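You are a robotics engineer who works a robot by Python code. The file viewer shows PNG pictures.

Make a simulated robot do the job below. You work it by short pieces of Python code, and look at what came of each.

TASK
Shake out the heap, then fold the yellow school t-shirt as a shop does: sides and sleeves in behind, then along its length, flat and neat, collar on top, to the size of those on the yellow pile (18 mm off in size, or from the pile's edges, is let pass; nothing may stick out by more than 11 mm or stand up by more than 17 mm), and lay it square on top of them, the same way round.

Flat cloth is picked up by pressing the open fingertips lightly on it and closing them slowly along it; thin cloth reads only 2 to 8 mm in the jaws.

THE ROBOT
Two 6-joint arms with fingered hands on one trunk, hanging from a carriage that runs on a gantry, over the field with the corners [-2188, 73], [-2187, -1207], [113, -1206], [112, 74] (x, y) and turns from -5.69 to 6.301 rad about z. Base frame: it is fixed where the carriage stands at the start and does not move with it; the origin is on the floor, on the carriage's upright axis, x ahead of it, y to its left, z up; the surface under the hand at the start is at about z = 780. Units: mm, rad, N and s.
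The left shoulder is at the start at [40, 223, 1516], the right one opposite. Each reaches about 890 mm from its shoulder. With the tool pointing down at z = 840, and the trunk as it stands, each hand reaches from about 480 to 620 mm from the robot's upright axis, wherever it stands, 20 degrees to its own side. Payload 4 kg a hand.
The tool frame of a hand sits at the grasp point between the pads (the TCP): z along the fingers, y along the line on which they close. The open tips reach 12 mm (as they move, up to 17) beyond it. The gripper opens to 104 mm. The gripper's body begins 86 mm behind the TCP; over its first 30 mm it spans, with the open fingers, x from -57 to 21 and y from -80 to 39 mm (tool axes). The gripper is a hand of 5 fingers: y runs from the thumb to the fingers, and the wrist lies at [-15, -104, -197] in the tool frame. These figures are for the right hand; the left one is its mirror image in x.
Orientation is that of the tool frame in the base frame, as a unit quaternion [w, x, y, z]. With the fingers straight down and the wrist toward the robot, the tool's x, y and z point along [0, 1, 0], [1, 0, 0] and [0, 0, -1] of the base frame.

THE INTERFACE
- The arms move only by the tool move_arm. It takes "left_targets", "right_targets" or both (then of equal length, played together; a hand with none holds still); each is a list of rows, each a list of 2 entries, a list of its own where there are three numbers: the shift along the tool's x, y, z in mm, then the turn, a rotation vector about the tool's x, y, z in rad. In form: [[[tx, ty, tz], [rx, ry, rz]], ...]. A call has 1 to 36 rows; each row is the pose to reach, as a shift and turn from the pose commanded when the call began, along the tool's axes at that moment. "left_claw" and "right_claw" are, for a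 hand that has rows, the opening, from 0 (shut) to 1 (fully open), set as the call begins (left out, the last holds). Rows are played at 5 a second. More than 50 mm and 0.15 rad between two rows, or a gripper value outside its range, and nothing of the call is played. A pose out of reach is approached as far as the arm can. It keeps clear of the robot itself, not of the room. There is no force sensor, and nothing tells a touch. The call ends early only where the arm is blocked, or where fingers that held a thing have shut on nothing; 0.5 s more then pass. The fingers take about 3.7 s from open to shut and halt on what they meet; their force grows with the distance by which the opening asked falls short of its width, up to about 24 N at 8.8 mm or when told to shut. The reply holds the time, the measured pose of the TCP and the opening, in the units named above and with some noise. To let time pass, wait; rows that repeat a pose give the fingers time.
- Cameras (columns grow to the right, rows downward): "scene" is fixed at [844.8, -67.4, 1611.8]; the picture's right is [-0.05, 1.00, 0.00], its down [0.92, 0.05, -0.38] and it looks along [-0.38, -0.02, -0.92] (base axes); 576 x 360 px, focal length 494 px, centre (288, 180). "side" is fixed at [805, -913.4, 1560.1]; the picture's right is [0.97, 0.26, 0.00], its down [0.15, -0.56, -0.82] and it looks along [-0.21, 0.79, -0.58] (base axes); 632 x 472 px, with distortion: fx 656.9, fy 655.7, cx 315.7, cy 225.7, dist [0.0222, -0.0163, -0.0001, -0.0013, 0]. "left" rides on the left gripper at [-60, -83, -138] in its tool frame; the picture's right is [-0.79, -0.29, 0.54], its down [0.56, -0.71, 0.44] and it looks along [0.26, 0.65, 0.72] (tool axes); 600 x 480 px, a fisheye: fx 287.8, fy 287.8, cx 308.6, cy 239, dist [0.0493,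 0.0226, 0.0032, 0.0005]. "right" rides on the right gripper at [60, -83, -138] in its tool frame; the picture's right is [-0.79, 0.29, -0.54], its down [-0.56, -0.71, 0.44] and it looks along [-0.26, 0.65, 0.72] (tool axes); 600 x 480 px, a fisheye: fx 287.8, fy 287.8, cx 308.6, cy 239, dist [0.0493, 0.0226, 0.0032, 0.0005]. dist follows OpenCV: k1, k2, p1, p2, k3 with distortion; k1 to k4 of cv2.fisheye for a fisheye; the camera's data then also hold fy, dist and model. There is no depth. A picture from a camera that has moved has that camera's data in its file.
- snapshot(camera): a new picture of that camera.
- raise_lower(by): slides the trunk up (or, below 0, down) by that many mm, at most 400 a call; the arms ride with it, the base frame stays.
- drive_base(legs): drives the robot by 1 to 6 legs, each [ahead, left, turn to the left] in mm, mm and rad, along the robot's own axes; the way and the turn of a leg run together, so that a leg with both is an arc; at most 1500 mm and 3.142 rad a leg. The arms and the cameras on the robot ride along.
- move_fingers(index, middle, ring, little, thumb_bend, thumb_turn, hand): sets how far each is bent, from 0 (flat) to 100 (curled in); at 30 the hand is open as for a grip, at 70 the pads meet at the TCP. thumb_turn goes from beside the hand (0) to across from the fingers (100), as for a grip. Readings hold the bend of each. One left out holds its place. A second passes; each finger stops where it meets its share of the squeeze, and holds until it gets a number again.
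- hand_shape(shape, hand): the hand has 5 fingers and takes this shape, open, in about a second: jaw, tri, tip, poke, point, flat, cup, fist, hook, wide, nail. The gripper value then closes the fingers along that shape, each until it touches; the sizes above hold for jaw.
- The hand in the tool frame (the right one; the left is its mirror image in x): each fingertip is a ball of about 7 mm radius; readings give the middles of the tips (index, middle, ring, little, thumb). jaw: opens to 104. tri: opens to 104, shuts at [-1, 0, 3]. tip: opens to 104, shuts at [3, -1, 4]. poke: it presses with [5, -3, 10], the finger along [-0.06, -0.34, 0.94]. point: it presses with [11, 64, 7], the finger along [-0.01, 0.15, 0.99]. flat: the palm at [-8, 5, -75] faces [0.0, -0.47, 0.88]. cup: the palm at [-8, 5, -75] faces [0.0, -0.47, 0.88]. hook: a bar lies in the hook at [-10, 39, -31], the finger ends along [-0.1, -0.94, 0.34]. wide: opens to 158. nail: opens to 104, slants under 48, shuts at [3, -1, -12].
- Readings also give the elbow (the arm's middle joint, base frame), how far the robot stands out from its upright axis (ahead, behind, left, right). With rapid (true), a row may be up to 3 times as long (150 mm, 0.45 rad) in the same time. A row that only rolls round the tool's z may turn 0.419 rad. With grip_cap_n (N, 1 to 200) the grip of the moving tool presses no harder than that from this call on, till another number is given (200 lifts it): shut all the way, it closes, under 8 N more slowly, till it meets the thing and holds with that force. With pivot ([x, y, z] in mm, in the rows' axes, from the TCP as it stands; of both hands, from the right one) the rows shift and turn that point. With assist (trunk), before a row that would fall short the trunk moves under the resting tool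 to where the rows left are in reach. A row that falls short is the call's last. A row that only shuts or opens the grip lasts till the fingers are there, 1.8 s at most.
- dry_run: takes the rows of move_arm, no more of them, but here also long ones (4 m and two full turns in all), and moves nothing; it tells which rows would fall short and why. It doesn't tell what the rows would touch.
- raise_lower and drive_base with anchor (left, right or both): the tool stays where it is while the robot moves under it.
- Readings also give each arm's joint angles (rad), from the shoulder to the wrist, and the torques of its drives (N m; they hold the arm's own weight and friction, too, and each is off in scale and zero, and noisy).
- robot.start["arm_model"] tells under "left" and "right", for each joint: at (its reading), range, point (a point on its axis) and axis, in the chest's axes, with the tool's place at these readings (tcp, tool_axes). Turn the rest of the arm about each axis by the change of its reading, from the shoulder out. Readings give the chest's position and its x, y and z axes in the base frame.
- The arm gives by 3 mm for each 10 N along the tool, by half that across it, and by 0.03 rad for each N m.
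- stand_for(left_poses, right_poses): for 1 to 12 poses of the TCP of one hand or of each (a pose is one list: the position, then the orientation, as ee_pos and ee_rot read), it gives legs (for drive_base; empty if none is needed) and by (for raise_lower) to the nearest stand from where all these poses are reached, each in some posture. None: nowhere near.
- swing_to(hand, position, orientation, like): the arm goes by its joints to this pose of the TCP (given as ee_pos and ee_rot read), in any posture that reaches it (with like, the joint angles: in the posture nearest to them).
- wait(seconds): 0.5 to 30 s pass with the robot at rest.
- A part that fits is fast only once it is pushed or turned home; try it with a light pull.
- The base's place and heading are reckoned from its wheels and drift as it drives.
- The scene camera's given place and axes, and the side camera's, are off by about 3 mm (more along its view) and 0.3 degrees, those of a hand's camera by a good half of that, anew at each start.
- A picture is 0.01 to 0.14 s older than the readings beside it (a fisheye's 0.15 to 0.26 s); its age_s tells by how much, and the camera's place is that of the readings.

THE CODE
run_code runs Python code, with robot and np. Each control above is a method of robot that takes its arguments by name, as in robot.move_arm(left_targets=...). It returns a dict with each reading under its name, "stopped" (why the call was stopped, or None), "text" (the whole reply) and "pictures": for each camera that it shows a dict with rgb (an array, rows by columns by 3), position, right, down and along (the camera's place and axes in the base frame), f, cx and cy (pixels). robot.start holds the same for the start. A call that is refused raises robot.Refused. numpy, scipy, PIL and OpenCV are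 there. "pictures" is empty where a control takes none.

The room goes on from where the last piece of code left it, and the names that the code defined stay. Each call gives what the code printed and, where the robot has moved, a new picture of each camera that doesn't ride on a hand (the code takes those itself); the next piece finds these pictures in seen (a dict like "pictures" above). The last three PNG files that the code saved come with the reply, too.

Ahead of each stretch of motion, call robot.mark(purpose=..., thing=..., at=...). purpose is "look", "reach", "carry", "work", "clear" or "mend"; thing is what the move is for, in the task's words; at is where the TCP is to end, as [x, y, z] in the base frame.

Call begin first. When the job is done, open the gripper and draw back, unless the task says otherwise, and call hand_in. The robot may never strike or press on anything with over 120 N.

Request:
begin()

```text
The code runs in /workdir/runs/start0.
time_s: 0.0
left_ee_pos: [617.9, 150.0, 973.4]
left_ee_rot: [0.0, 0.707, 0.707, 0.0]
left_grip_width: 103.7
left_shape: jaw
left_bend: [30.0, 30.0, 30.0, 30.0, 30.0, 98.0]
left_fingertips: [[-11.2, 58.8, 2.6], [9.8, 59.4, 4.0], [30.8, 59.3, 0.6], [54.5, 55.3, -17.9], [-0.4, -58.6, 1.5]]
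left_joint angles: [0.417, -0.23, 0.0, 1.052, -0.304, -0.841, 0.154]
left_joint torques: [18.27, -3.84, 1.15, 8.03, -1.21, 1.08, -0.02]
left_elbow: [204.0, 144.0, 1222.0]
right_ee_pos: [536.8, -315.0, 1005.8]
right_ee_rot: [0.0, 0.707, 0.707, 0.0]
right_grip_width: 103.7
right_shape: jaw
right_bend: [30.0, 30.0, 30.0, 30.0, 30.0, 98.0]
right_fingertips: [[10.2, 58.6, 3.2], [-9.6, 59.3, 4.1], [-31.7, 59.0, 0.0], [-55.5, 55.0, -18.4], [0.2, -58.8, 2.1]]
right_joint angles: [0.155, 0.119, 0.0, 1.578, 0.119, -1.087, 0.0]
right_joint torques: [11.59, 2.63, -0.02, 8.56, -1.06, 0.77, -0.16]
right_elbow: [123.0, -264.0, 1183.0]
trunk travel left (down, up): [-689.0, 111.0]
robot x, y, heading: [-4.5, 2.5, 0.001]
stands out: [690.0, 90.0, 290.0, 380.0]
chest position: [-0.0, -0.0, 1515.7]
chest axes: [[1.0, 0.0, 0.0], [0.0, 1.0, 0.0], [0.0, 0.0, 1.0]]
at 0 s; pictures: scene, side
```

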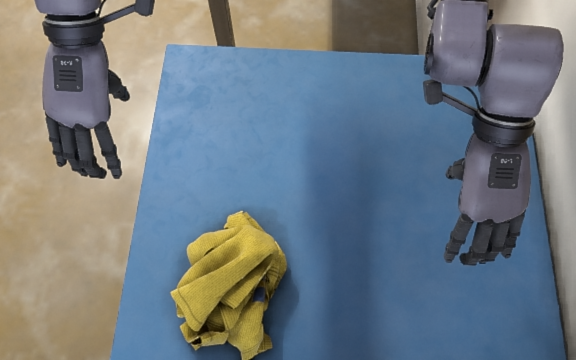

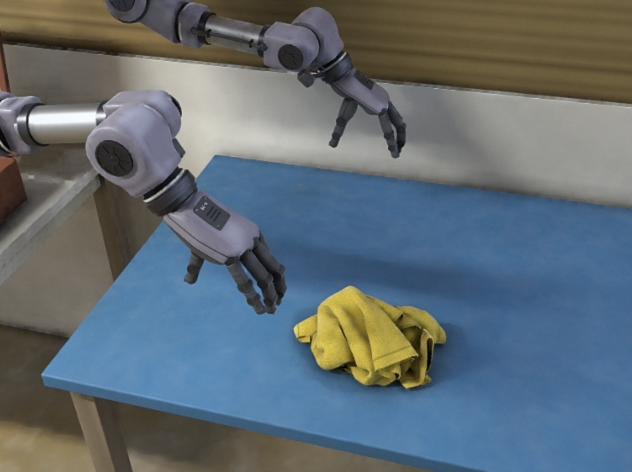

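```python
import json
from PIL import Image
print(robot.start.keys())
print(robot.start['text'] if 'text' in robot.start else '')
print(json.dumps(robot.start['arm_model'], default=lambda o: np.array(o).tolist()))
P={}
for c in ['scene','side','left','right']:
    r=robot.snapshot(camera=c)
    p=r['pictures'][c]; P[c]=p
    print(c,{k:(v if k!='rgb' else v.shape) for k,v in p.items()})
Image.fromarray(P['left']['rgb']).resize((1200,960),Image.LANCZOS).save('l.png')
Image.fromarray(P['right']['rgb']).resize((1200,960),Image.LANCZOS).save('r.png')
Image.fromarray(P['scene']['rgb']).resize((1152,720),Image.LANCZOS).save('s.png')
print([m for m in dir(robot) if not m.startswith('_')])
```

```text
dict_keys(['stopped', 'text', 'time_s', 'left_ee_pos', 'left_ee_rot', 'left_grip_width', 'left_shape', 'left_bend', 'left_fingertips', 'left_joint angles', 'left_joint torques', 'left_elbow', 'right_ee_pos', 'right_ee_rot', 'right_grip_width', 'right_shape', 'right_bend', 'right_fingertips', 'right_joint angles', 'right_joint torques', 'right_elbow', 'trunk travel left (down, up)', 'robot x, y, heading', 'stands out', 'chest position', 'chest axes', 'pictures', 'arm_model'])
time_s: 0.0
left_ee_pos: [617.9, 150.0, 973.4]
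left_ee_rot: [0.0, 0.707, 0.707, 0.0]
left_grip_width: 103.7
left_shape: jaw
left_bend: [30.0, 30.0, 30.0, 30.0, 30.0, 98.0]
left_fingertips: [[-11.2, 58.8, 2.6], [9.8, 59.4, 4.0], [30.8, 59.3, 0.6], [54.5, 55.3, -17.9], [-0.4, -58.6, 1.5]]
left_joint angles: [0.417, -0.23, 0.0, 1.052, -0.304, -0.841, 0.154]
left_joint torques: [18.27, -3.84, 1.15, 8.03, -1.21, 1.08, -0.02]
left_elbow: [204.0, 144.0, 1222.0]
right_ee_pos: [536.8, -315.0, 1005.8]
right_ee_rot: [0.0, 0.707, 0.707, 0.0]
right_grip_width: 103.7
right_shape: jaw
right_bend: [30.0, 30.0, 30.0, 30.0, 30.0, 98.0]
right_fingertips: [[10.2, 58.6, 3.2], [-9.6, 59.3, 4.1], [-31.7, 59.0, 0.0], [-55.5, 55.0, -18.4], [0.2, -58.8, 2.1]]
right_joint angles: [0.155, 0.119, 0.0, 1.578, 0.119, -1.087, 0.0]
right_joint torques: [11.59, 2.63, -0.02, 8.56, -1.06, 0.77, -0.16]
right_elbow: [123.0, -264.0, 1183.0]
trunk travel left (down, up): [-689.0, 111.0]
robot x, y, heading: [-4.5, 2.5, 0.001]
stands out: [690.0, 90.0, 290.0, 380.0]
chest position: [-0.0, -0.0, 1515.7]
chest axes: [[1.0, 0.0, 0.0], [0.0, 1.0, 0.0], [0.0, 0.0, 1.0]]
{"left": {"at": [0.41766, -0.23073, 0.0, 1.05226, -0.30334, -0.8416, 0.15376], "range": [[-1.15192, 2.96706], [-0.40143, 2.56563], [0.0, 0.0], [0.03491, 2.51327], [-2.86234, 2.86234], [-2.00713, 2.00713], [-3.00197, 3.00197]], "point": [[40.0, 152.4, 0.0], [40.0, 223.0, 0.0], [80.8, 199.4, -91.8], [203.5, 144.3, -293.9], [298.0, 127.1, -332.2], [513.5, 165.1, -345.1], [546.5, 165.1, -389.0]], "axis": [[0.0, -1.0, 0.0], [0.9141, 0.0, 0.4056], [0.0, 0.0, 0.0], [-0.0928, -0.9735, 0.2091], [-0.9896, 0.1134, 0.0887], [-0.1214, -0.9884, -0.0913], [-0.6018, 0.0001, 0.7987]], "slides": [false, false, false, false, false, false, false], "tcp": [617.9, 150.0, -542.3], "tool_axes": [[-0.0009, 1.0, -0.0008],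 [1.0, 0.0009, -0.0001], [-0.0001, -0.0008, -1.0]]}, "right": {"at": [0.15499, 0.11938, 0.0, 1.57795, 0.11851, -1.08682, 0.00087], "range": [[-1.15192, 2.96706], [-0.40143, 2.56563], [0.0, 0.0], [0.03491, 2.51327], [-2.86234, 2.86234], [-2.00713, 2.00713], [-3.00197, 3.00197]], "point": [[40.0, -152.3, 0.0], [40.0, -223.0, 0.0], [55.8, -235.3, -101.3], [122.6, -264.0, -332.9], [225.0, -267.5, -346.6], [432.3, -329.9, -312.6], [465.5, -329.9, -356.6]], "axis": [[0.0, -1.0, 0.0], [-0.988, 0.0, -0.1543], [0.0, 0.0, 0.0], [-0.0184, -0.9929, 0.1177], [0.9869, 0.0009, 0.1614], [0.0007, -1.0, 0.0011], [0.602, -0.0005, -0.7985]], "slides": [false, false, false, false, false, false, false], "tcp": [536.8, -315.0, -509.9], "tool_axes": [[0.0, 1.0, -0.0006], [1.0, 0.0, 0.0002], [0.0002, -0.0006, -1.0]]}}
scene {'position': array([ 844.8,  -67.4, 1611.8]), 'right': array([-0.0501,  0.9987,  0.    ]), 'down': array([ 0.923 ,  0.0463, -0.3821]), 'along': array([-0.3816, -0.0191, -0.9241]), 'f': 494.5, 'cx': 288.0, 'cy': 180.0, 'age_s': 0.043, 'rgb': (360, 576, 3)}
side {'position': array([ 805. , -913.4, 1560.1]), 'right': array([0.9669, 0.2551, 0.    ]), 'down': array([ 0.1474, -0.5588, -0.8161]), 'along': array([-0.2082,  0.7891, -0.5779]), 'f': 656.9, 'cx': 315.7, 'cy': 225.7, 'fy': 655.7, 'dist': array([ 0.0222, -0.0163, -0.0001, -0.0013,  0.    ]), 'model': 'radial', 'age_s': 0.035, 'rgb': (472, 632, 3)}
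left {'position': array([ 534.7,   88.9, 1112.9]), 'right': array([-0.2889, -0.7896, -0.5414]), 'down': array([-0.7072,  0.5572, -0.4351]), 'along': array([ 0.6452,  0.2572, -0.7195]), 'f': 287.8, 'cx': 308.6, 'cy': 239.0, 'fy': 287.8, 'dist': array([0.0493, 0.0226, 0.0032, 0.0005]), 'model': 'fisheye', 'age_s': 0.227, 'rgb': (480, 600, 3)}
right {'position': array([ 453.4, -254.9, 1143.9]), 'right': array([ 0.2896, -0.7882,  0.543 ]), 'down': array([-0.7065, -0.5587, -0.4343]), 'along': array([ 0.6457, -0.2579, -0.7187]), 'f': 287.8, 'cx': 308.6, 'cy': 239.0, 'fy': 287.8, 'dist': array([0.0493, 0.0226, 0.0032, 0.0005]), 'model': 'fisheye', 'age_s': 0.239, 'rgb': (480, 600, 3)}
['Refused', 'start']
at 0 s; pictures: l.png, r.png, s.png
```

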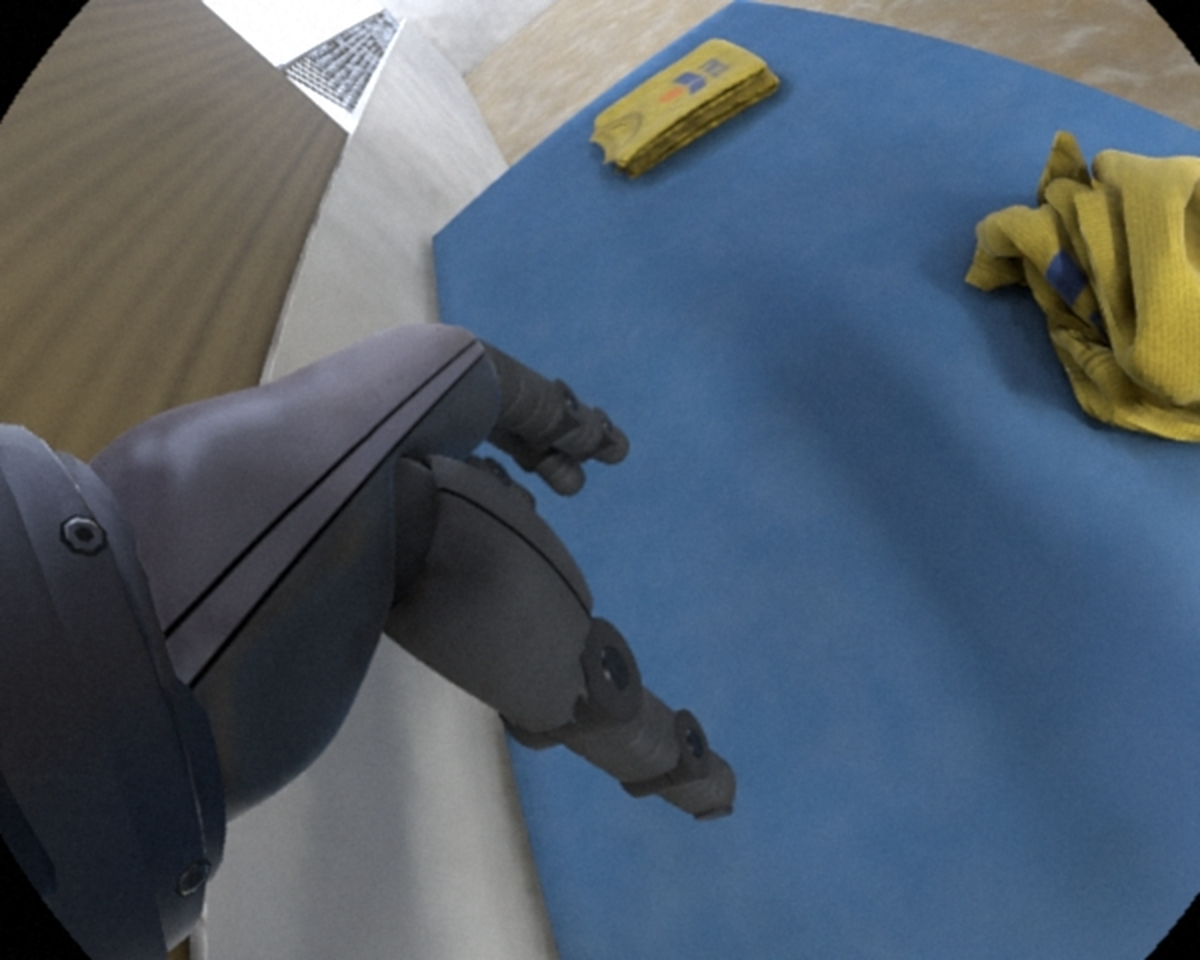

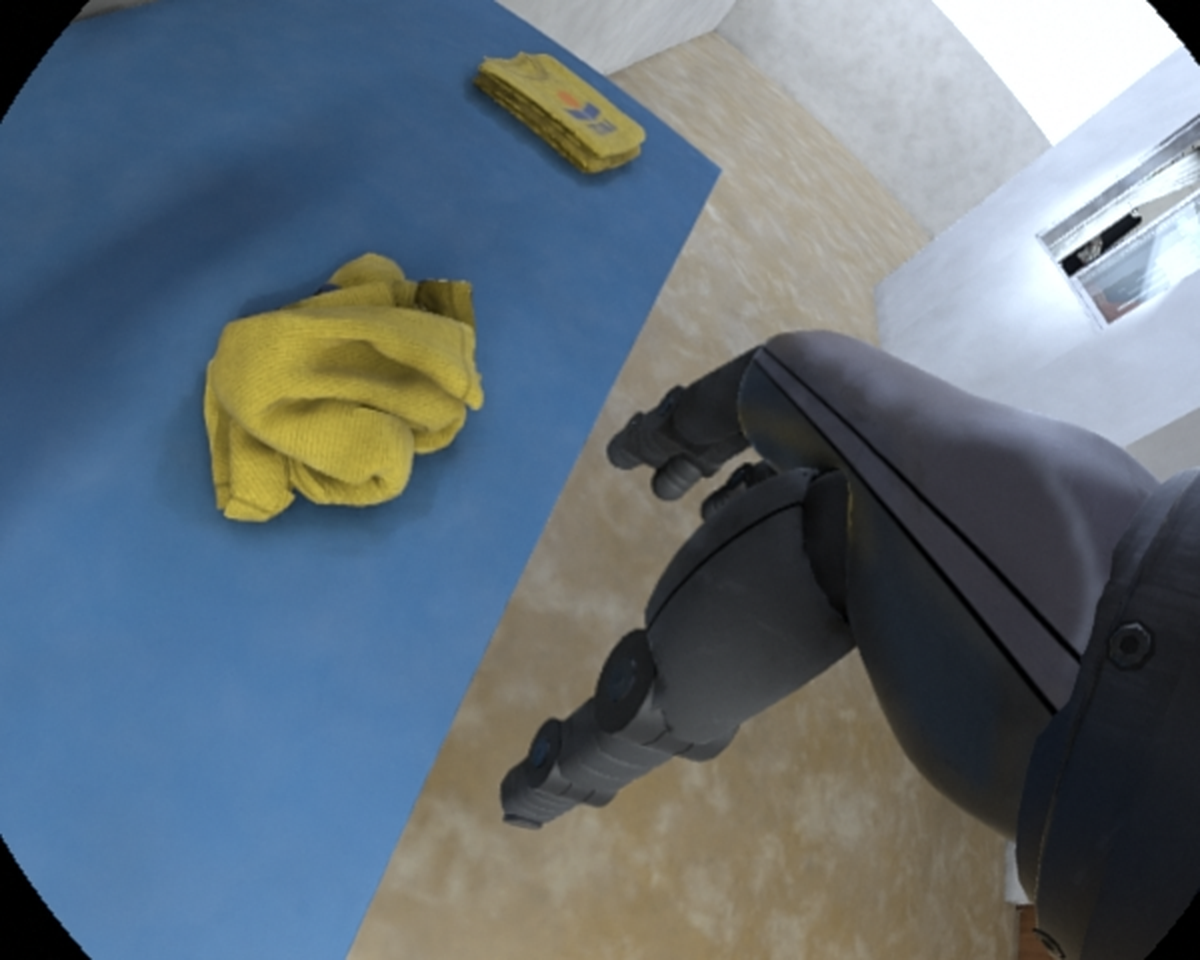

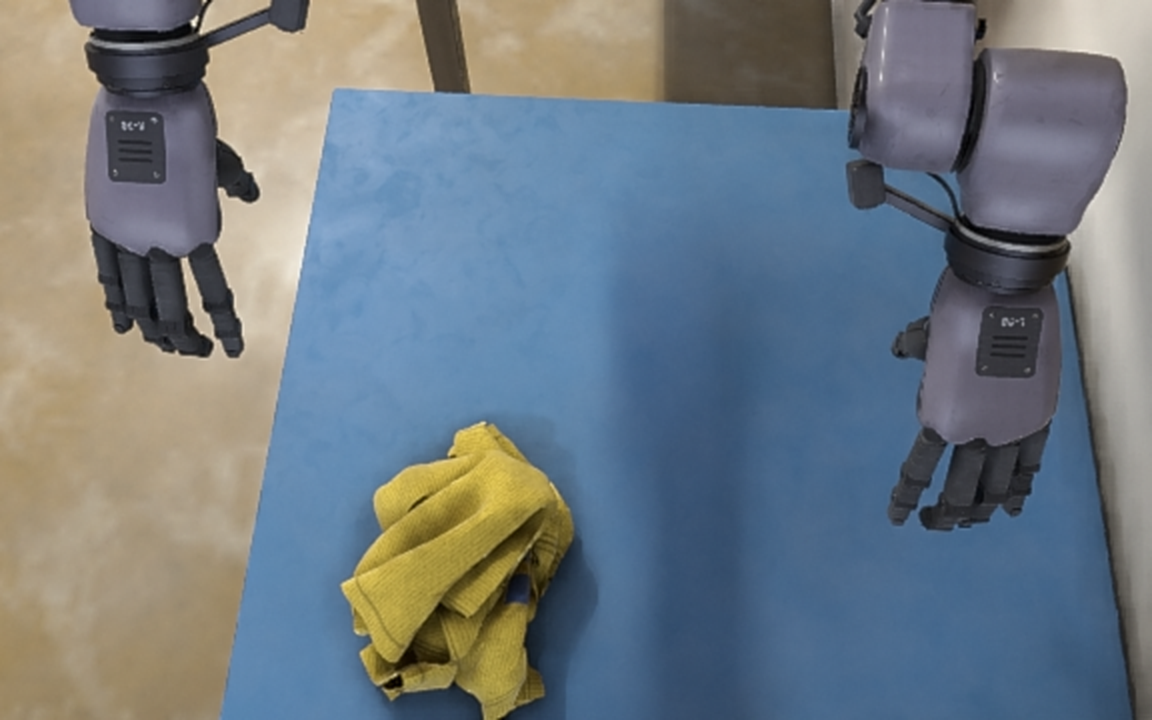

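```python
import cv2
from scipy.spatial.transform import Rotation as Rot
from PIL import ImageDraw
def proj(p,X):
    X=np.asarray(X,float); d=X-p['position']
    x=d@p['right']; y=d@p['down']; z=d@p['along']
    fy=p.get('fy',p['f']); m=p.get('model')
    if m=='fisheye':
        r=np.hypot(x,y)+1e-9; th=np.arctan2(r,z); k=p['dist']
        td=th*(1+k[0]*th**2+k[1]*th**4+k[2]*th**6+k[3]*th**8)
        u=p['cx']+p['f']*td*x/r; v=p['cy']+fy*td*y/r
    else:
        z=np.where(z>1e-3,z,1e-3)
        a=x/z;b=y/z
        if m=='radial':
            k1,k2,p1,p2,k3=p['dist']; r2=np.minimum(a*a+b*b,1.5); s=1+k1*r2+k2*r2**2+k3*r2**3
            a,b=a*s+2*p1*a*b+p2*(r2+2*a*a), b*s+p1*(r2+2*b*b)+2*p2*a*b
        u=p['cx']+p['f']*a; v=p['cy']+fy*b
    return np.stack([u,v],-1)
def ray(p,uv):
    uv=np.asarray(uv,float); fy=p.get('fy',p['f']); m=p.get('model')
    a=(uv[...,0]-p['cx'])/p['f']; b=(uv[...,1]-p['cy'])/fy
    if m=='fisheye':
        td=np.hypot(a,b)+1e-12; th=td.copy(); k=p['dist']
        for _ in range(20):
            g=th*(1+k[0]*th**2+k[1]*th**4+k[2]*th**6+k[3]*th**8)-td
            th=th-g/(1+3*k[0]*th**2+5*k[1]*th**4+7*k[2]*th**6+9*k[3]*th**8)
        x=np.sin(th)*a/td;y=np.sin(th)*b/td;z=np.cos(th)
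    else:
        x,y=a,b
        if m=='radial':
            k1,k2,p1,p2,k3=p['dist']
            for _ in range(20):
                r2=x*x+y*y; s=1+k1*r2+k2*r2**2+k3*r2**3
                x,y=(a-2*p1*x*y-p2*(r2+2*x*x))/s,(b-p1*(r2+2*y*y)-2*p2*x*y)/s
        z=np.ones_like(x)
    d=x[...,None]*p['right']+y[...,None]*p['down']+z[...,None]*p['along']
    return d/np.linalg.norm(d,axis=-1,keepdims=True)
def onz(p,uv,z=780):
    d=ray(p,uv); t=(z-p['position'][2])/d[...,2]
    return p['position']+d*t[...,None]
def tri(obs):
    A=np.zeros((3,3));b=np.zeros(3);L=[]
    for p,uv in obs:
        d=ray(p,uv);M=np.eye(3)-np.outer(d,d);A+=M;b+=M@p['position'];L.append((M,p['position']))
    X=np.linalg.solve(A,b)
    return X.round(1),[round(float(np.linalg.norm(M@(X-o))),1) for M,o in L]
def ortho(p,x0,x1,y0,y1,z=780,s=1.0,grid=100,name=None):
    # picture: right = +x, up = +y
    xs=np.arange(x0,x1,1/s); ys=np.arange(y1,y0,-1/s)
    X,Y=np.meshgrid(xs,ys); W=np.stack([X,Y,np.full_like(X,z)],-1)
    uv=proj(p,W).astype(np.float32)
    im=cv2.remap(p['rgb'],uv[...,0],uv[...,1],cv2.INTER_CUBIC)
    if grid:
        im=im.copy(); ov=im.copy()
        for x in np.arange(np.ceil(x0/grid)*grid,x1,grid):
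            u=int(round((x-x0)*s)); cv2.line(ov,(u,0),(u,im.shape[0]),(255,255,255),1)
        for y in np.arange(np.ceil(y0/grid)*grid,y1,grid):
            v=int(round((y1-y)*s)); cv2.line(ov,(0,v),(im.shape[1],v),(255,255,255),1)
        im=cv2.addWeighted(ov,0.3,im,0.7,0)
        for x in np.arange(np.ceil(x0/grid)*grid,x1,grid):
            cv2.putText(im,str(int(x)),(int((x-x0)*s)+2,12),0,0.4,(255,60,60),1)
        for y in np.arange(np.ceil(y0/grid)*grid,y1,grid):
            cv2.putText(im,str(int(y)),(2,int((y1-y)*s)-2),0,0.4,(255,60,60),1)
    if name: Image.fromarray(im).save(name)
    return im
def crop(p,u0,v0,u1,v1,k=4,name=None,tick=20):
    im=np.array(Image.fromarray(p['rgb'][v0:v1,u0:u1]).resize(((u1-u0)*k,(v1-v0)*k),Image.LANCZOS))
    for u in range((u0//tick+1)*tick,u1,tick):
        x=int((u-u0+.5)*k); cv2.line(im,(x,0),(x,8),(255,0,0),1); cv2.putText(im,str(u),(x-10,20),0,0.4,(255,0,0),1)
    for v in range((v0//tick+1)*tick,v1,tick):
        y=int((v-v0+.5)*k); cv2.line(im,(0,y),(8,y),(255,0,0),1); cv2.putText(im,str(v),(10,y+4),0,0.4,(255,0,0),1)
    if name: Image.fromarray(im).save(name)
    return im
P0=P
a=[ortho(P[c],100,1500,-500,500,s=0.6) for c in ['scene','side','left','right']]
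Image.fromarray(np.vstack([np.hstack(a[:2]),np.hstack(a[2:])])).save('o.png')
a=crop(P['left'],280,5,410,105,6);b=crop(P['right'],220,5,350,105,6)
Image.fromarray(np.hstack([a,b])).save('c.png')
print(tri([(P['scene'],(166.5,44.5)),(P['side'],(42.5,374.5))]))
print(onz(P['side'],(215,155)),onz(P['left'],(216,119)),onz(P['right'],(360,85)),onz(P['left'],(368,0)))
```

```text
(array([ 219.4, -346.5,  785.9]), [1.4, 1.4])
[212.65128499 376.49068854 780.        ] [1597.28948469  368.82922453  780.        ] [1592.08931609 -340.74307597  780.        ] [1601.45645986 -340.53744943  780.        ]
at 0 s; pictures: o.png, c.png
```

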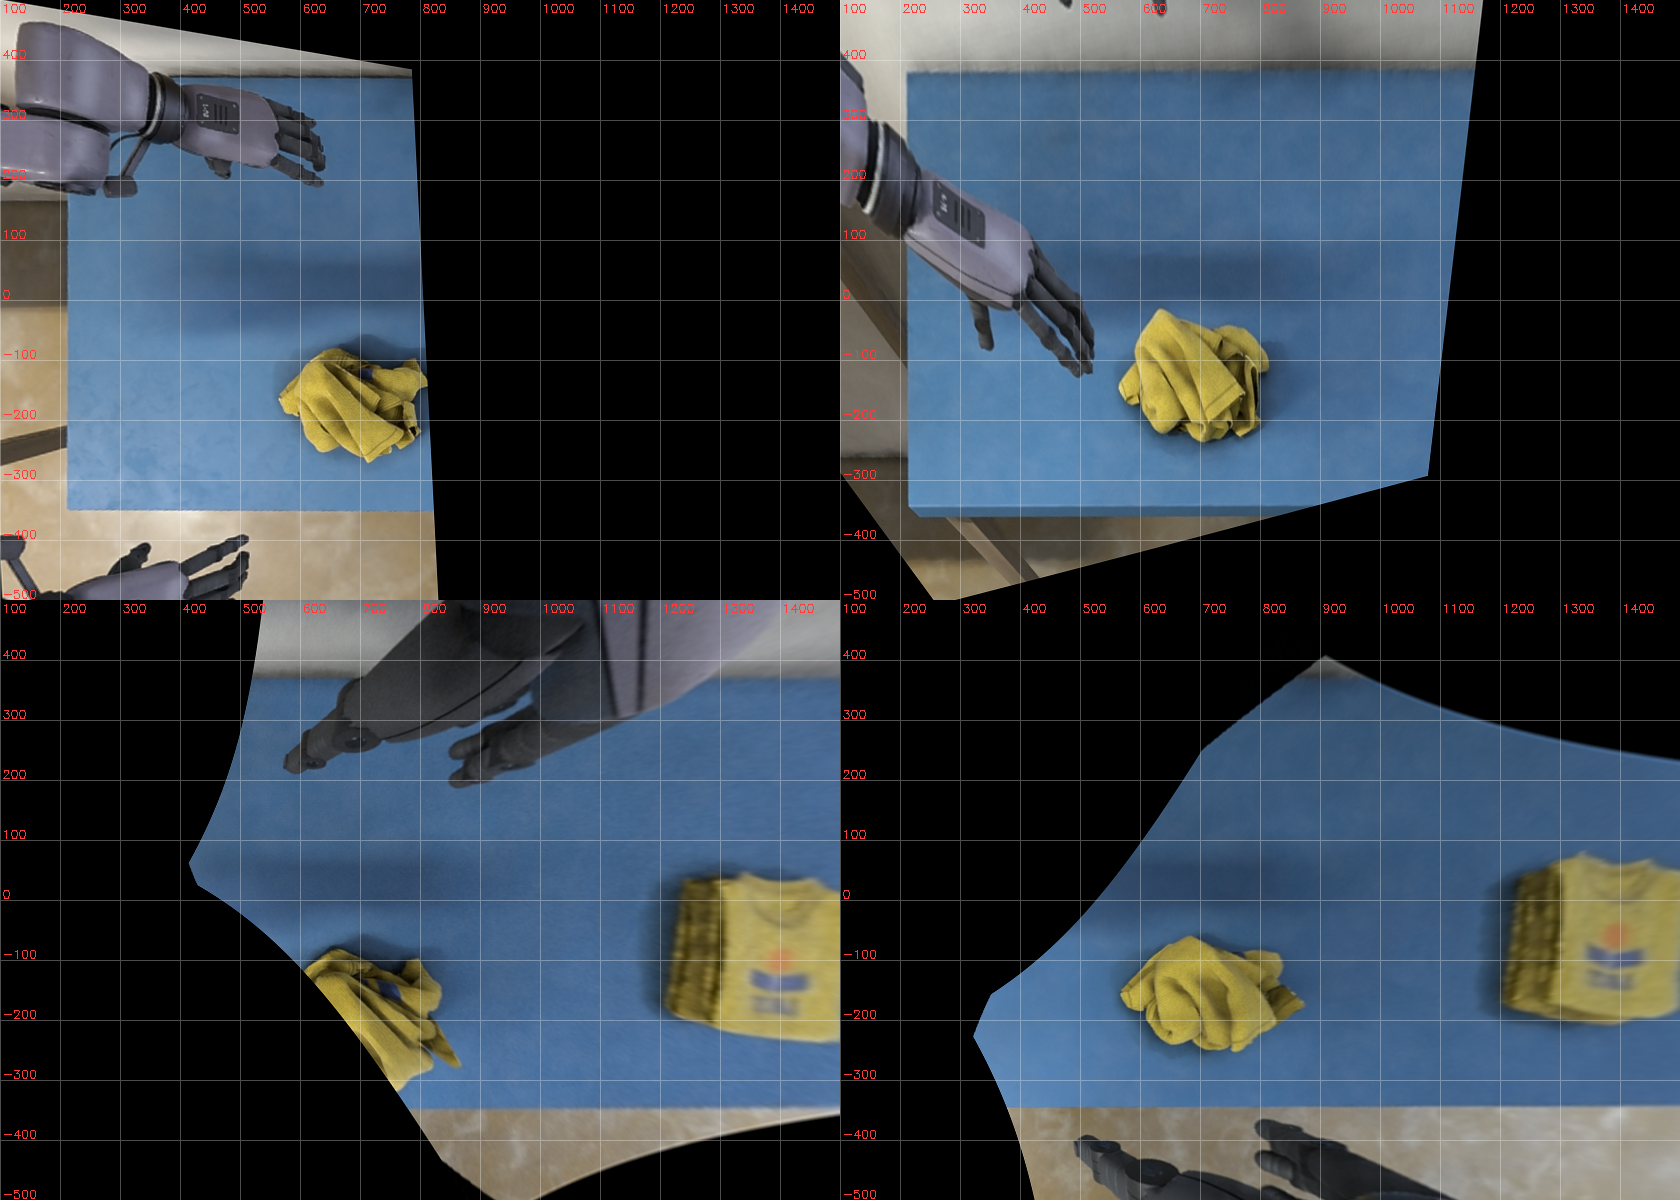

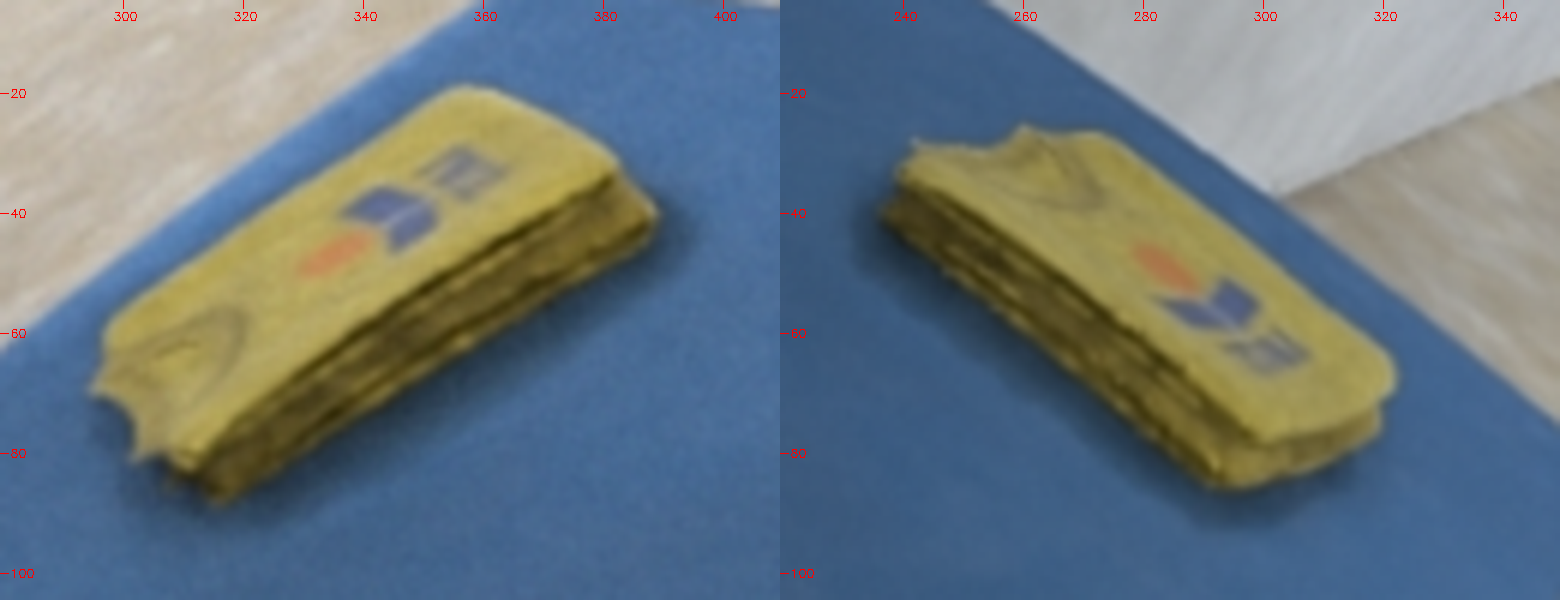

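```python
L,R_=P['left'],P['right']
for n,a,b in [('sun',(335,47),(283.5,49)),('collarL',(302,81),(241.5,28)),('collarR',(295,69),(260,26)),('near sh',(311,82),(239,33)),('near bot',(382,33),(300,78)),('neck',(320,58),(273,39))]:
    print(n,tri([(L,a),(R_,b)]))
q=[0,0.7071,0.7071,0]
for pos in [[1300,-80,850],[1000,-80,800],[800,-80,800],[700,-150,800],[500,0,800],[-1000,-500,850]]:
    for h in ['left','right']:
        try:
            r=robot.stand_for(**{h+'_poses':[pos+q]})
            print(pos,h,r.get('text'))
        except Exception as e: print(pos,h,'ERR',e)
```

```text
sun (array([1299.2,  -77.4,  817.3]), [1.4, 1.4])
collarL (array([1255.4,   50.6,  813.7]), [1.2, 1.2])
collarR (array([1363.1,   39.9,  811.1]), [2.2, 2.2])
near sh (array([1218.3,   36.4,  812.5]), [1.1, 1.1])
near bot (array([1208.8, -176.9,  813.2]), [1.2, 1.2])
neck (array([1316.8,  -29.8,  813.7]), [1.7, 1.7])
[1300, -80, 850] left legs: None
by: None
[1300, -80, 850] right legs: None
by: None
[1000, -80, 800] left legs: [[112.5, -75.1, 0.0], [0.0, 0.0, -1.047]]
by: -500.0
[1000, -80, 800] right legs: [[112.5, -75.1, 0.0], [0.0, 0.0, 1.047]]
by: -500.0
[800, -80, 800] left legs: [[112.5, -75.1, 0.0], [0.0, 0.0, -0.262]]
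by: -400.0
[800, -80, 800] right legs: [[112.5, 70.8, 0.0], [0.0, 0.0, 0.262]]
by: -300.0
[700, -150, 800] left legs: [[75.0, -75.0, 0.0], [0.0, 0.0, -0.262]]
by: -400.0
[700, -150, 800] right legs: [[75.1, 70.8, 0.0]]
by: -300.0
[500, 0, 800] left legs: [[0.0, 0.0, -0.262]]
by: -200.0
[500, 0, 800] right legs: [[75.0, 0.0, 0.0], [0.0, 0.0, 0.262]]
by: -100.0
[-1000, -500, 850] left legs: [[-975.0, -675.0, 0.0]]
by: 0.0
[-1000, -500, 850] right legs: [[-900.0, -225.0, 0.0]]
by: 0.0
at 0 s; pictures: scene, side
```

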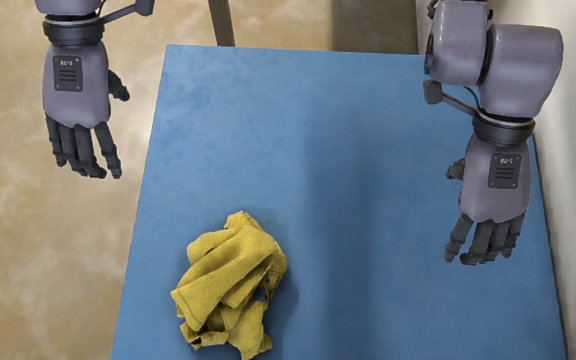

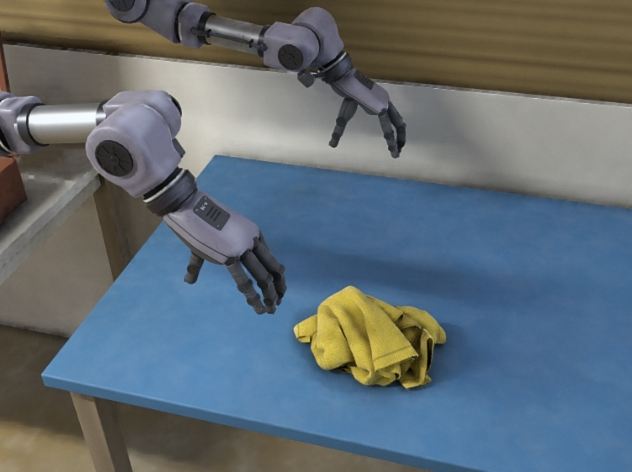

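```python
def snap(c,n=4):
    ps=[robot.snapshot(camera=c)['pictures'][c] for _ in range(n)]
    p=dict(ps[-1]); p['rgb']=np.mean([q['rgb'].astype(float) for q in ps],0).round().astype(np.uint8)
    for k in ['position','right','down','along']:
        p[k]=np.mean([q[k] for q in ps],0)
    return p
def snapall(cs=('scene','side','left','right'),n=4): return {c:snap(c,n) for c in cs}
P=P0=snapall()
a=crop(P['scene'],155,200,305,360,6);b=crop(P['side'],285,260,455,420,6)
Image.fromarray(np.hstack([a,b])).save('a.png')
a=crop(P['left'],470,55,600,235,6);b=crop(P['right'],90,105,255,285,6)
Image.fromarray(np.hstack([a,b])).save('b.png')
r=robot.snapshot(camera='scene'); print(r['text'][:300])
```

```text
taken
at 0 s; pictures: a.png, b.png
```

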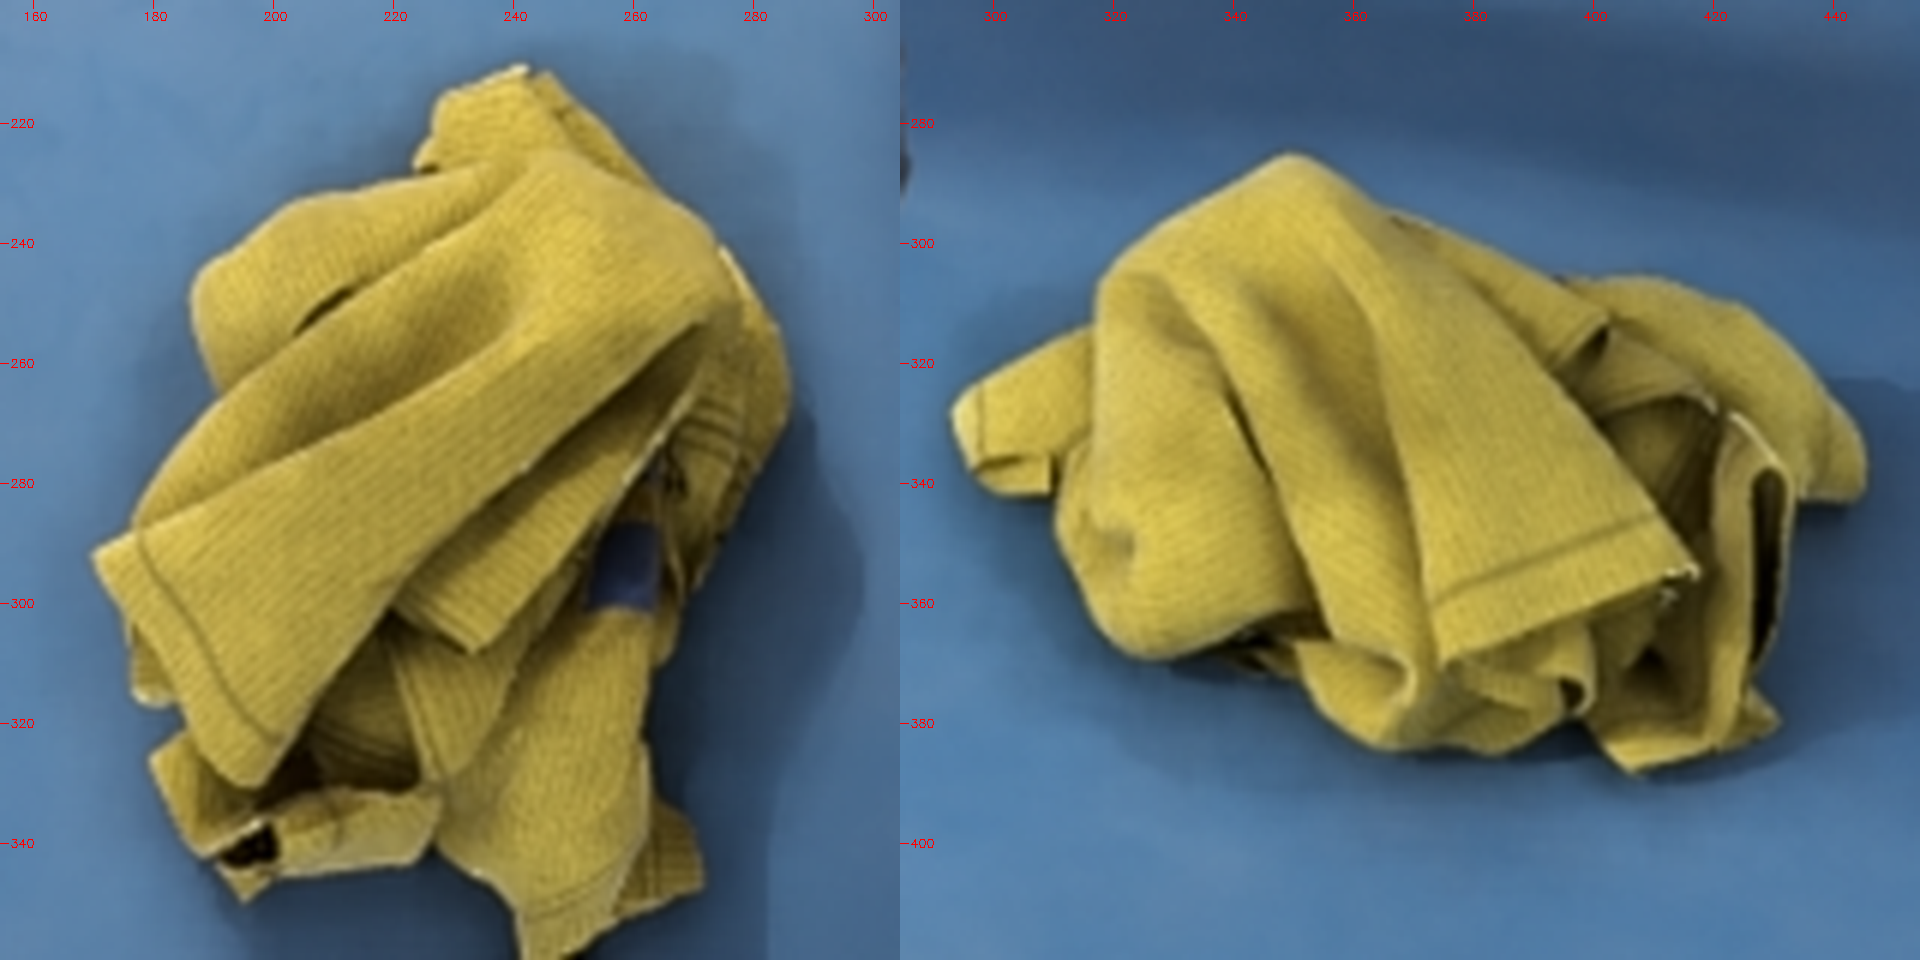

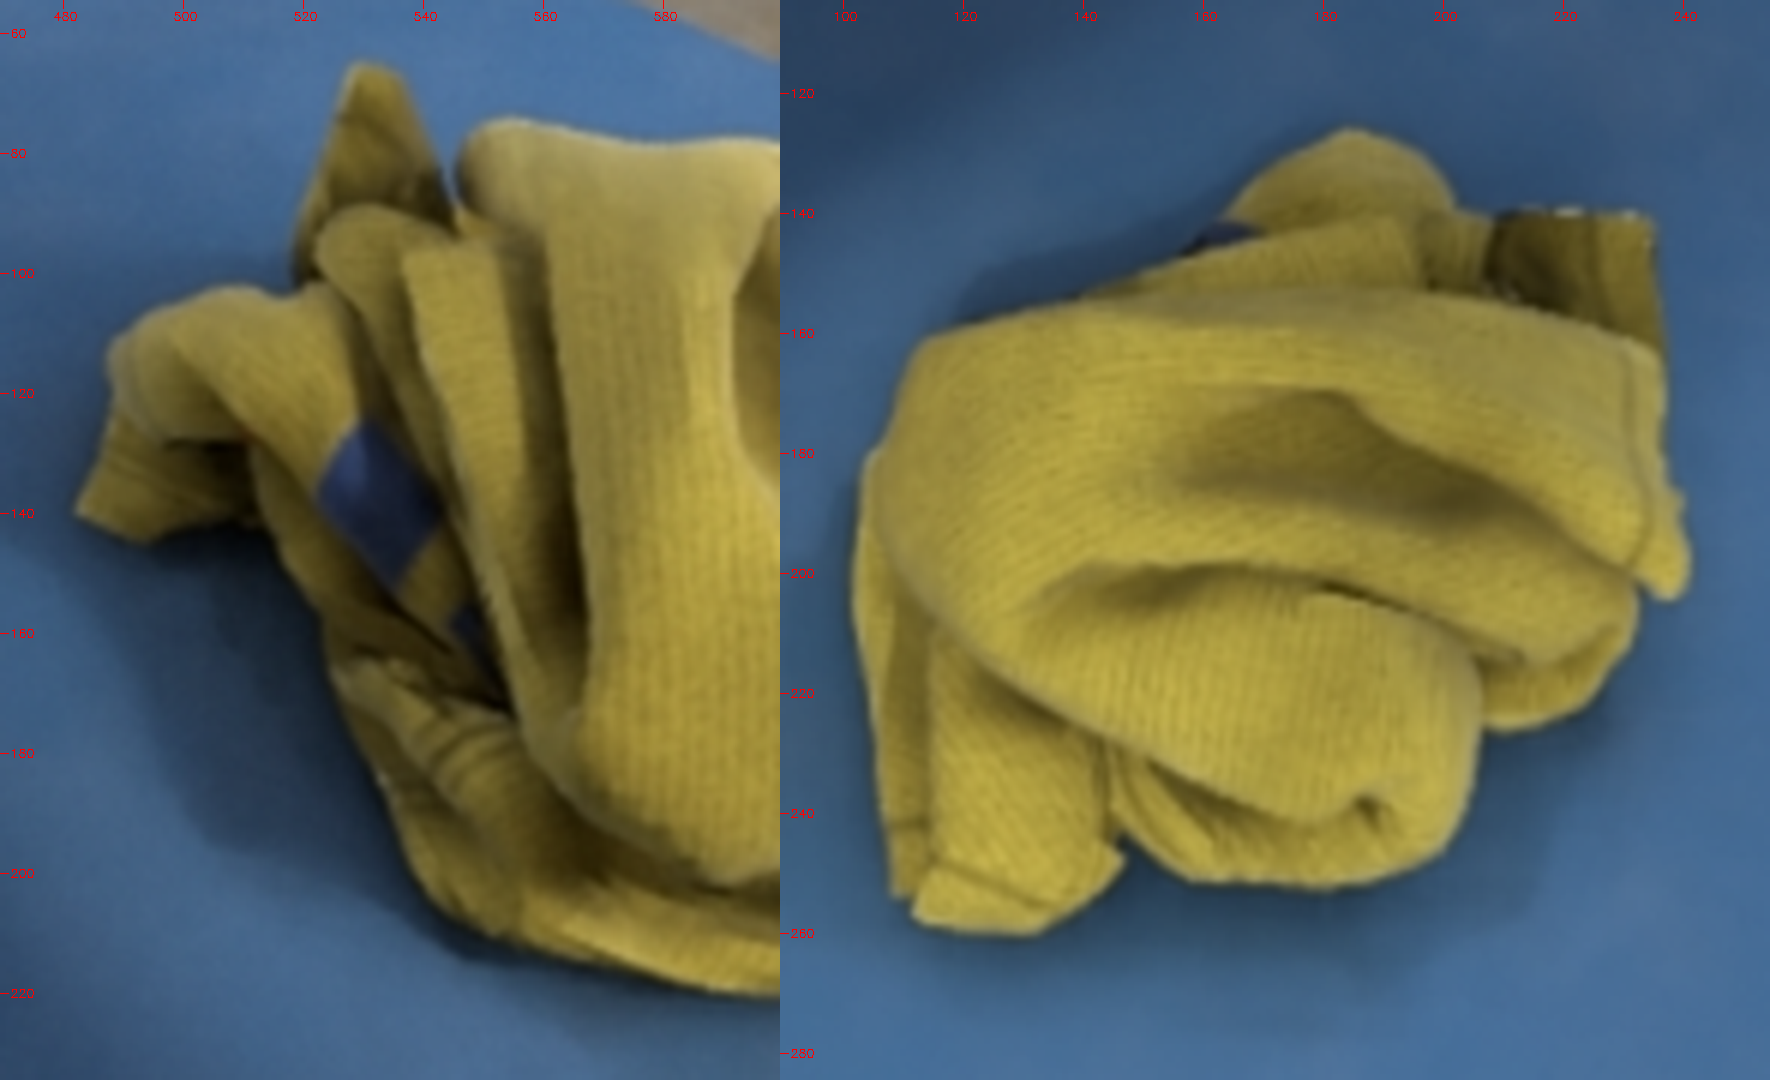

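```python
from scipy.optimize import least_squares
AM=robot.start['arm_model']
JI=[0,1,3,4,5,6]
def fk(h,q,pts=False):
    m=AM[h]; Rm=np.eye(3); t=np.zeros(3); out=[]
    for i in range(7):
        p=np.array(m['point'][i],float); out.append(Rm@p+t)
        if i==2: continue
        a=np.array(m['axis'][i],float); a/=np.linalg.norm(a)
        Ri=Rot.from_rotvec(a*(q[i]-m['at'][i])).as_matrix()
        t=Rm@(p-Ri@p)+t; Rm=Rm@Ri
    T=Rm@np.array(m['tcp'])+t; A=Rm@np.array(m['tool_axes']).T
    return (T,A,out) if pts else (T,A)
def Rz(a): return Rot.from_rotvec([0,0,a]).as_matrix()
def Ry(a): return Rot.from_rotvec([0,a,0]).as_matrix()
def Rx(a): return Rot.from_rotvec([a,0,0]).as_matrix()
RD=np.array([[0,1,0],[1,0,0],[0,0,-1.]]).T
def q2R(q): return Rot.from_quat([q[1],q[2],q[3],q[0]]).as_matrix()
def R2q(R): 
    q=Rot.from_matrix(R).as_quat(); return [float(q[3]),float(q[0]),float(q[1]),float(q[2])]
def ik(h,pos,R,chest,q0=None,wr=200):
    # chest=(x,y,z,heading)
    C=Rz(chest[3]); pc=C.T@(np.array(pos,float)-np.array(chest[:3])); Rc=C.T@R
    m=AM[h]; q0=np.array(m['at'] if q0 is None else q0,float)
    lo=np.array([m['range'][i][0] for i in JI]);hi=np.array([m['range'][i][1] for i in JI])
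    def f(x):
        q=q0.copy();q[JI]=x;T,A=fk(h,q)
        return np.r_[T-pc,wr*Rot.from_matrix(Rc.T@A).as_rotvec()]
    s=least_squares(f,np.clip(q0[JI],lo+1e-3,hi-1e-3),bounds=(lo,hi),max_nfev=60)
    q=q0.copy();q[JI]=s.x;T,A,pts=fk(h,q,True)
    W=[C@p+np.array(chest[:3]) for p in pts]
    return dict(q=q,ep=np.linalg.norm(s.fun[:3]),er=np.linalg.norm(s.fun[3:])/wr,elbow=W[3],wrist=W[5],margin=float(np.min(np.minimum(s.x-lo,hi-s.x))))
np.set_printoptions(precision=3,suppress=True,linewidth=160)
# longest reach
for h in ['left','right']:
    m=AM[h]
    lo=np.array([m['range'][i][0] for i in JI]);hi=np.array([m['range'][i][1] for i in JI])
    from scipy.optimize import minimize
    def g(x):
        q=np.zeros(7);q[JI]=x;T,A=fk(h,q);return -np.hypot(T[0],T[1])
    s=minimize(g,np.array([1.2,1.0,0.2,0,0,0]),bounds=list(zip(lo,hi)))
    q=np.zeros(7);q[JI]=s.x;print(h,-s.fun,q,fk(h,q))
S,D=P['scene'],P['side']
for n,a,b in [('hem a',(170,291),(375,369)),('hem b',(197,331),(417.5,355)),('corner',(234.5,308),(402,313.5)),('sleeve',(228,215),(293,329))]:
    print(n,tri([(S,a),(D,b)]))
print(tri([(S,(234.5,308)),(D,(402,313.5)),(P['left'],(537,96))]))
```

```text
left 1117.2555148253825 [ 1.052  1.416  0.     0.331  1.571  0.001 -1.97 ] (array([ 197.261, 1099.704,   -0.   ]), array([[-0.625,  0.752, -0.208],
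       [ 0.016,  0.279,  0.96 ],
       [ 0.78 ,  0.597, -0.187]]))
right 1117.3208398380596 [ 1.052  1.416  0.     0.331  1.571 -0.    -1.973] (array([  197.279, -1099.767,     0.   ]), array([[ 0.623,  0.754, -0.208],
       [ 0.016, -0.279, -0.96 ],
       [-0.782,  0.595, -0.186]]))
hem a (array([ 720.6, -256.2,  840. ]), [0.1, 0.1])
hem b (array([ 776.7, -208.2,  835.1]), [0.5, 0.5])
corner (array([ 743.2, -152. ,  860.3]), [0.8, 0.8])
sleeve (array([ 579.1, -182.6,  812.9]), [4.9, 4.9])
(array([ 742.5, -150.6,  857.1]), [2.0, 1.6, 1.6])
at 0 s; pictures: none, as the robot has not moved
```

```python
a=crop(D,0,20,200,340,3);b=crop(S,150,0,450,70,3)
im=np.zeros((960,1500,3),np.uint8); im[:,:600]=a; im[:210,600:]=b
Image.fromarray(im).save('a.png')
for z in [700,780,850,900]:
    print(z,onz(D,np.array([(100,172),(0,262),(26,197),(0,222),(17,160),(8,60)]),z).round(0).tolist())
print(onz(S,np.array([(213,0),(228,0),(217,45),(235,45)]),0).round(0))
print(onz(S,np.array([(213,0),(228,0),(217,45),(235,45)]),400).round(0))
```

```text
700 [[-98.0, 350.0, 700.0], [-109.0, -34.0, 700.0], [-208.0, 199.0, 700.0], [-201.0, 92.0, 700.0], [-338.0, 350.0, 700.0], [-798.0, 956.0, 700.0]]
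780 [[-14.0, 233.0, 780.0], [-24.0, -116.0, 780.0], [-114.0, 96.0, 780.0], [-108.0, -1.0, 780.0], [-232.0, 233.0, 780.0], [-649.0, 782.0, 780.0]]
850 [[60.0, 130.0, 850.0], [50.0, -188.0, 850.0], [-31.0, 5.0, 850.0], [-26.0, -83.0, 850.0], [-139.0, 130.0, 850.0], [-518.0, 630.0, 850.0]]
900 [[112.0, 57.0, 900.0], [103.0, -239.0, 900.0], [28.0, -60.0, 900.0], [33.0, -142.0, 900.0], [-72.0, 56.0, 900.0], [-425.0, 522.0, 900.0]]
[[-613. -452.   -0.]
 [-616. -390.    0.]
 [-387. -412.    0.]
 [-390. -340.    0.]]
[[-251. -357.  400.]
 [-254. -310.  400.]
 [ -81. -326.  400.]
 [ -84. -273.  400.]]
at 0 s; pictures: a.png
```

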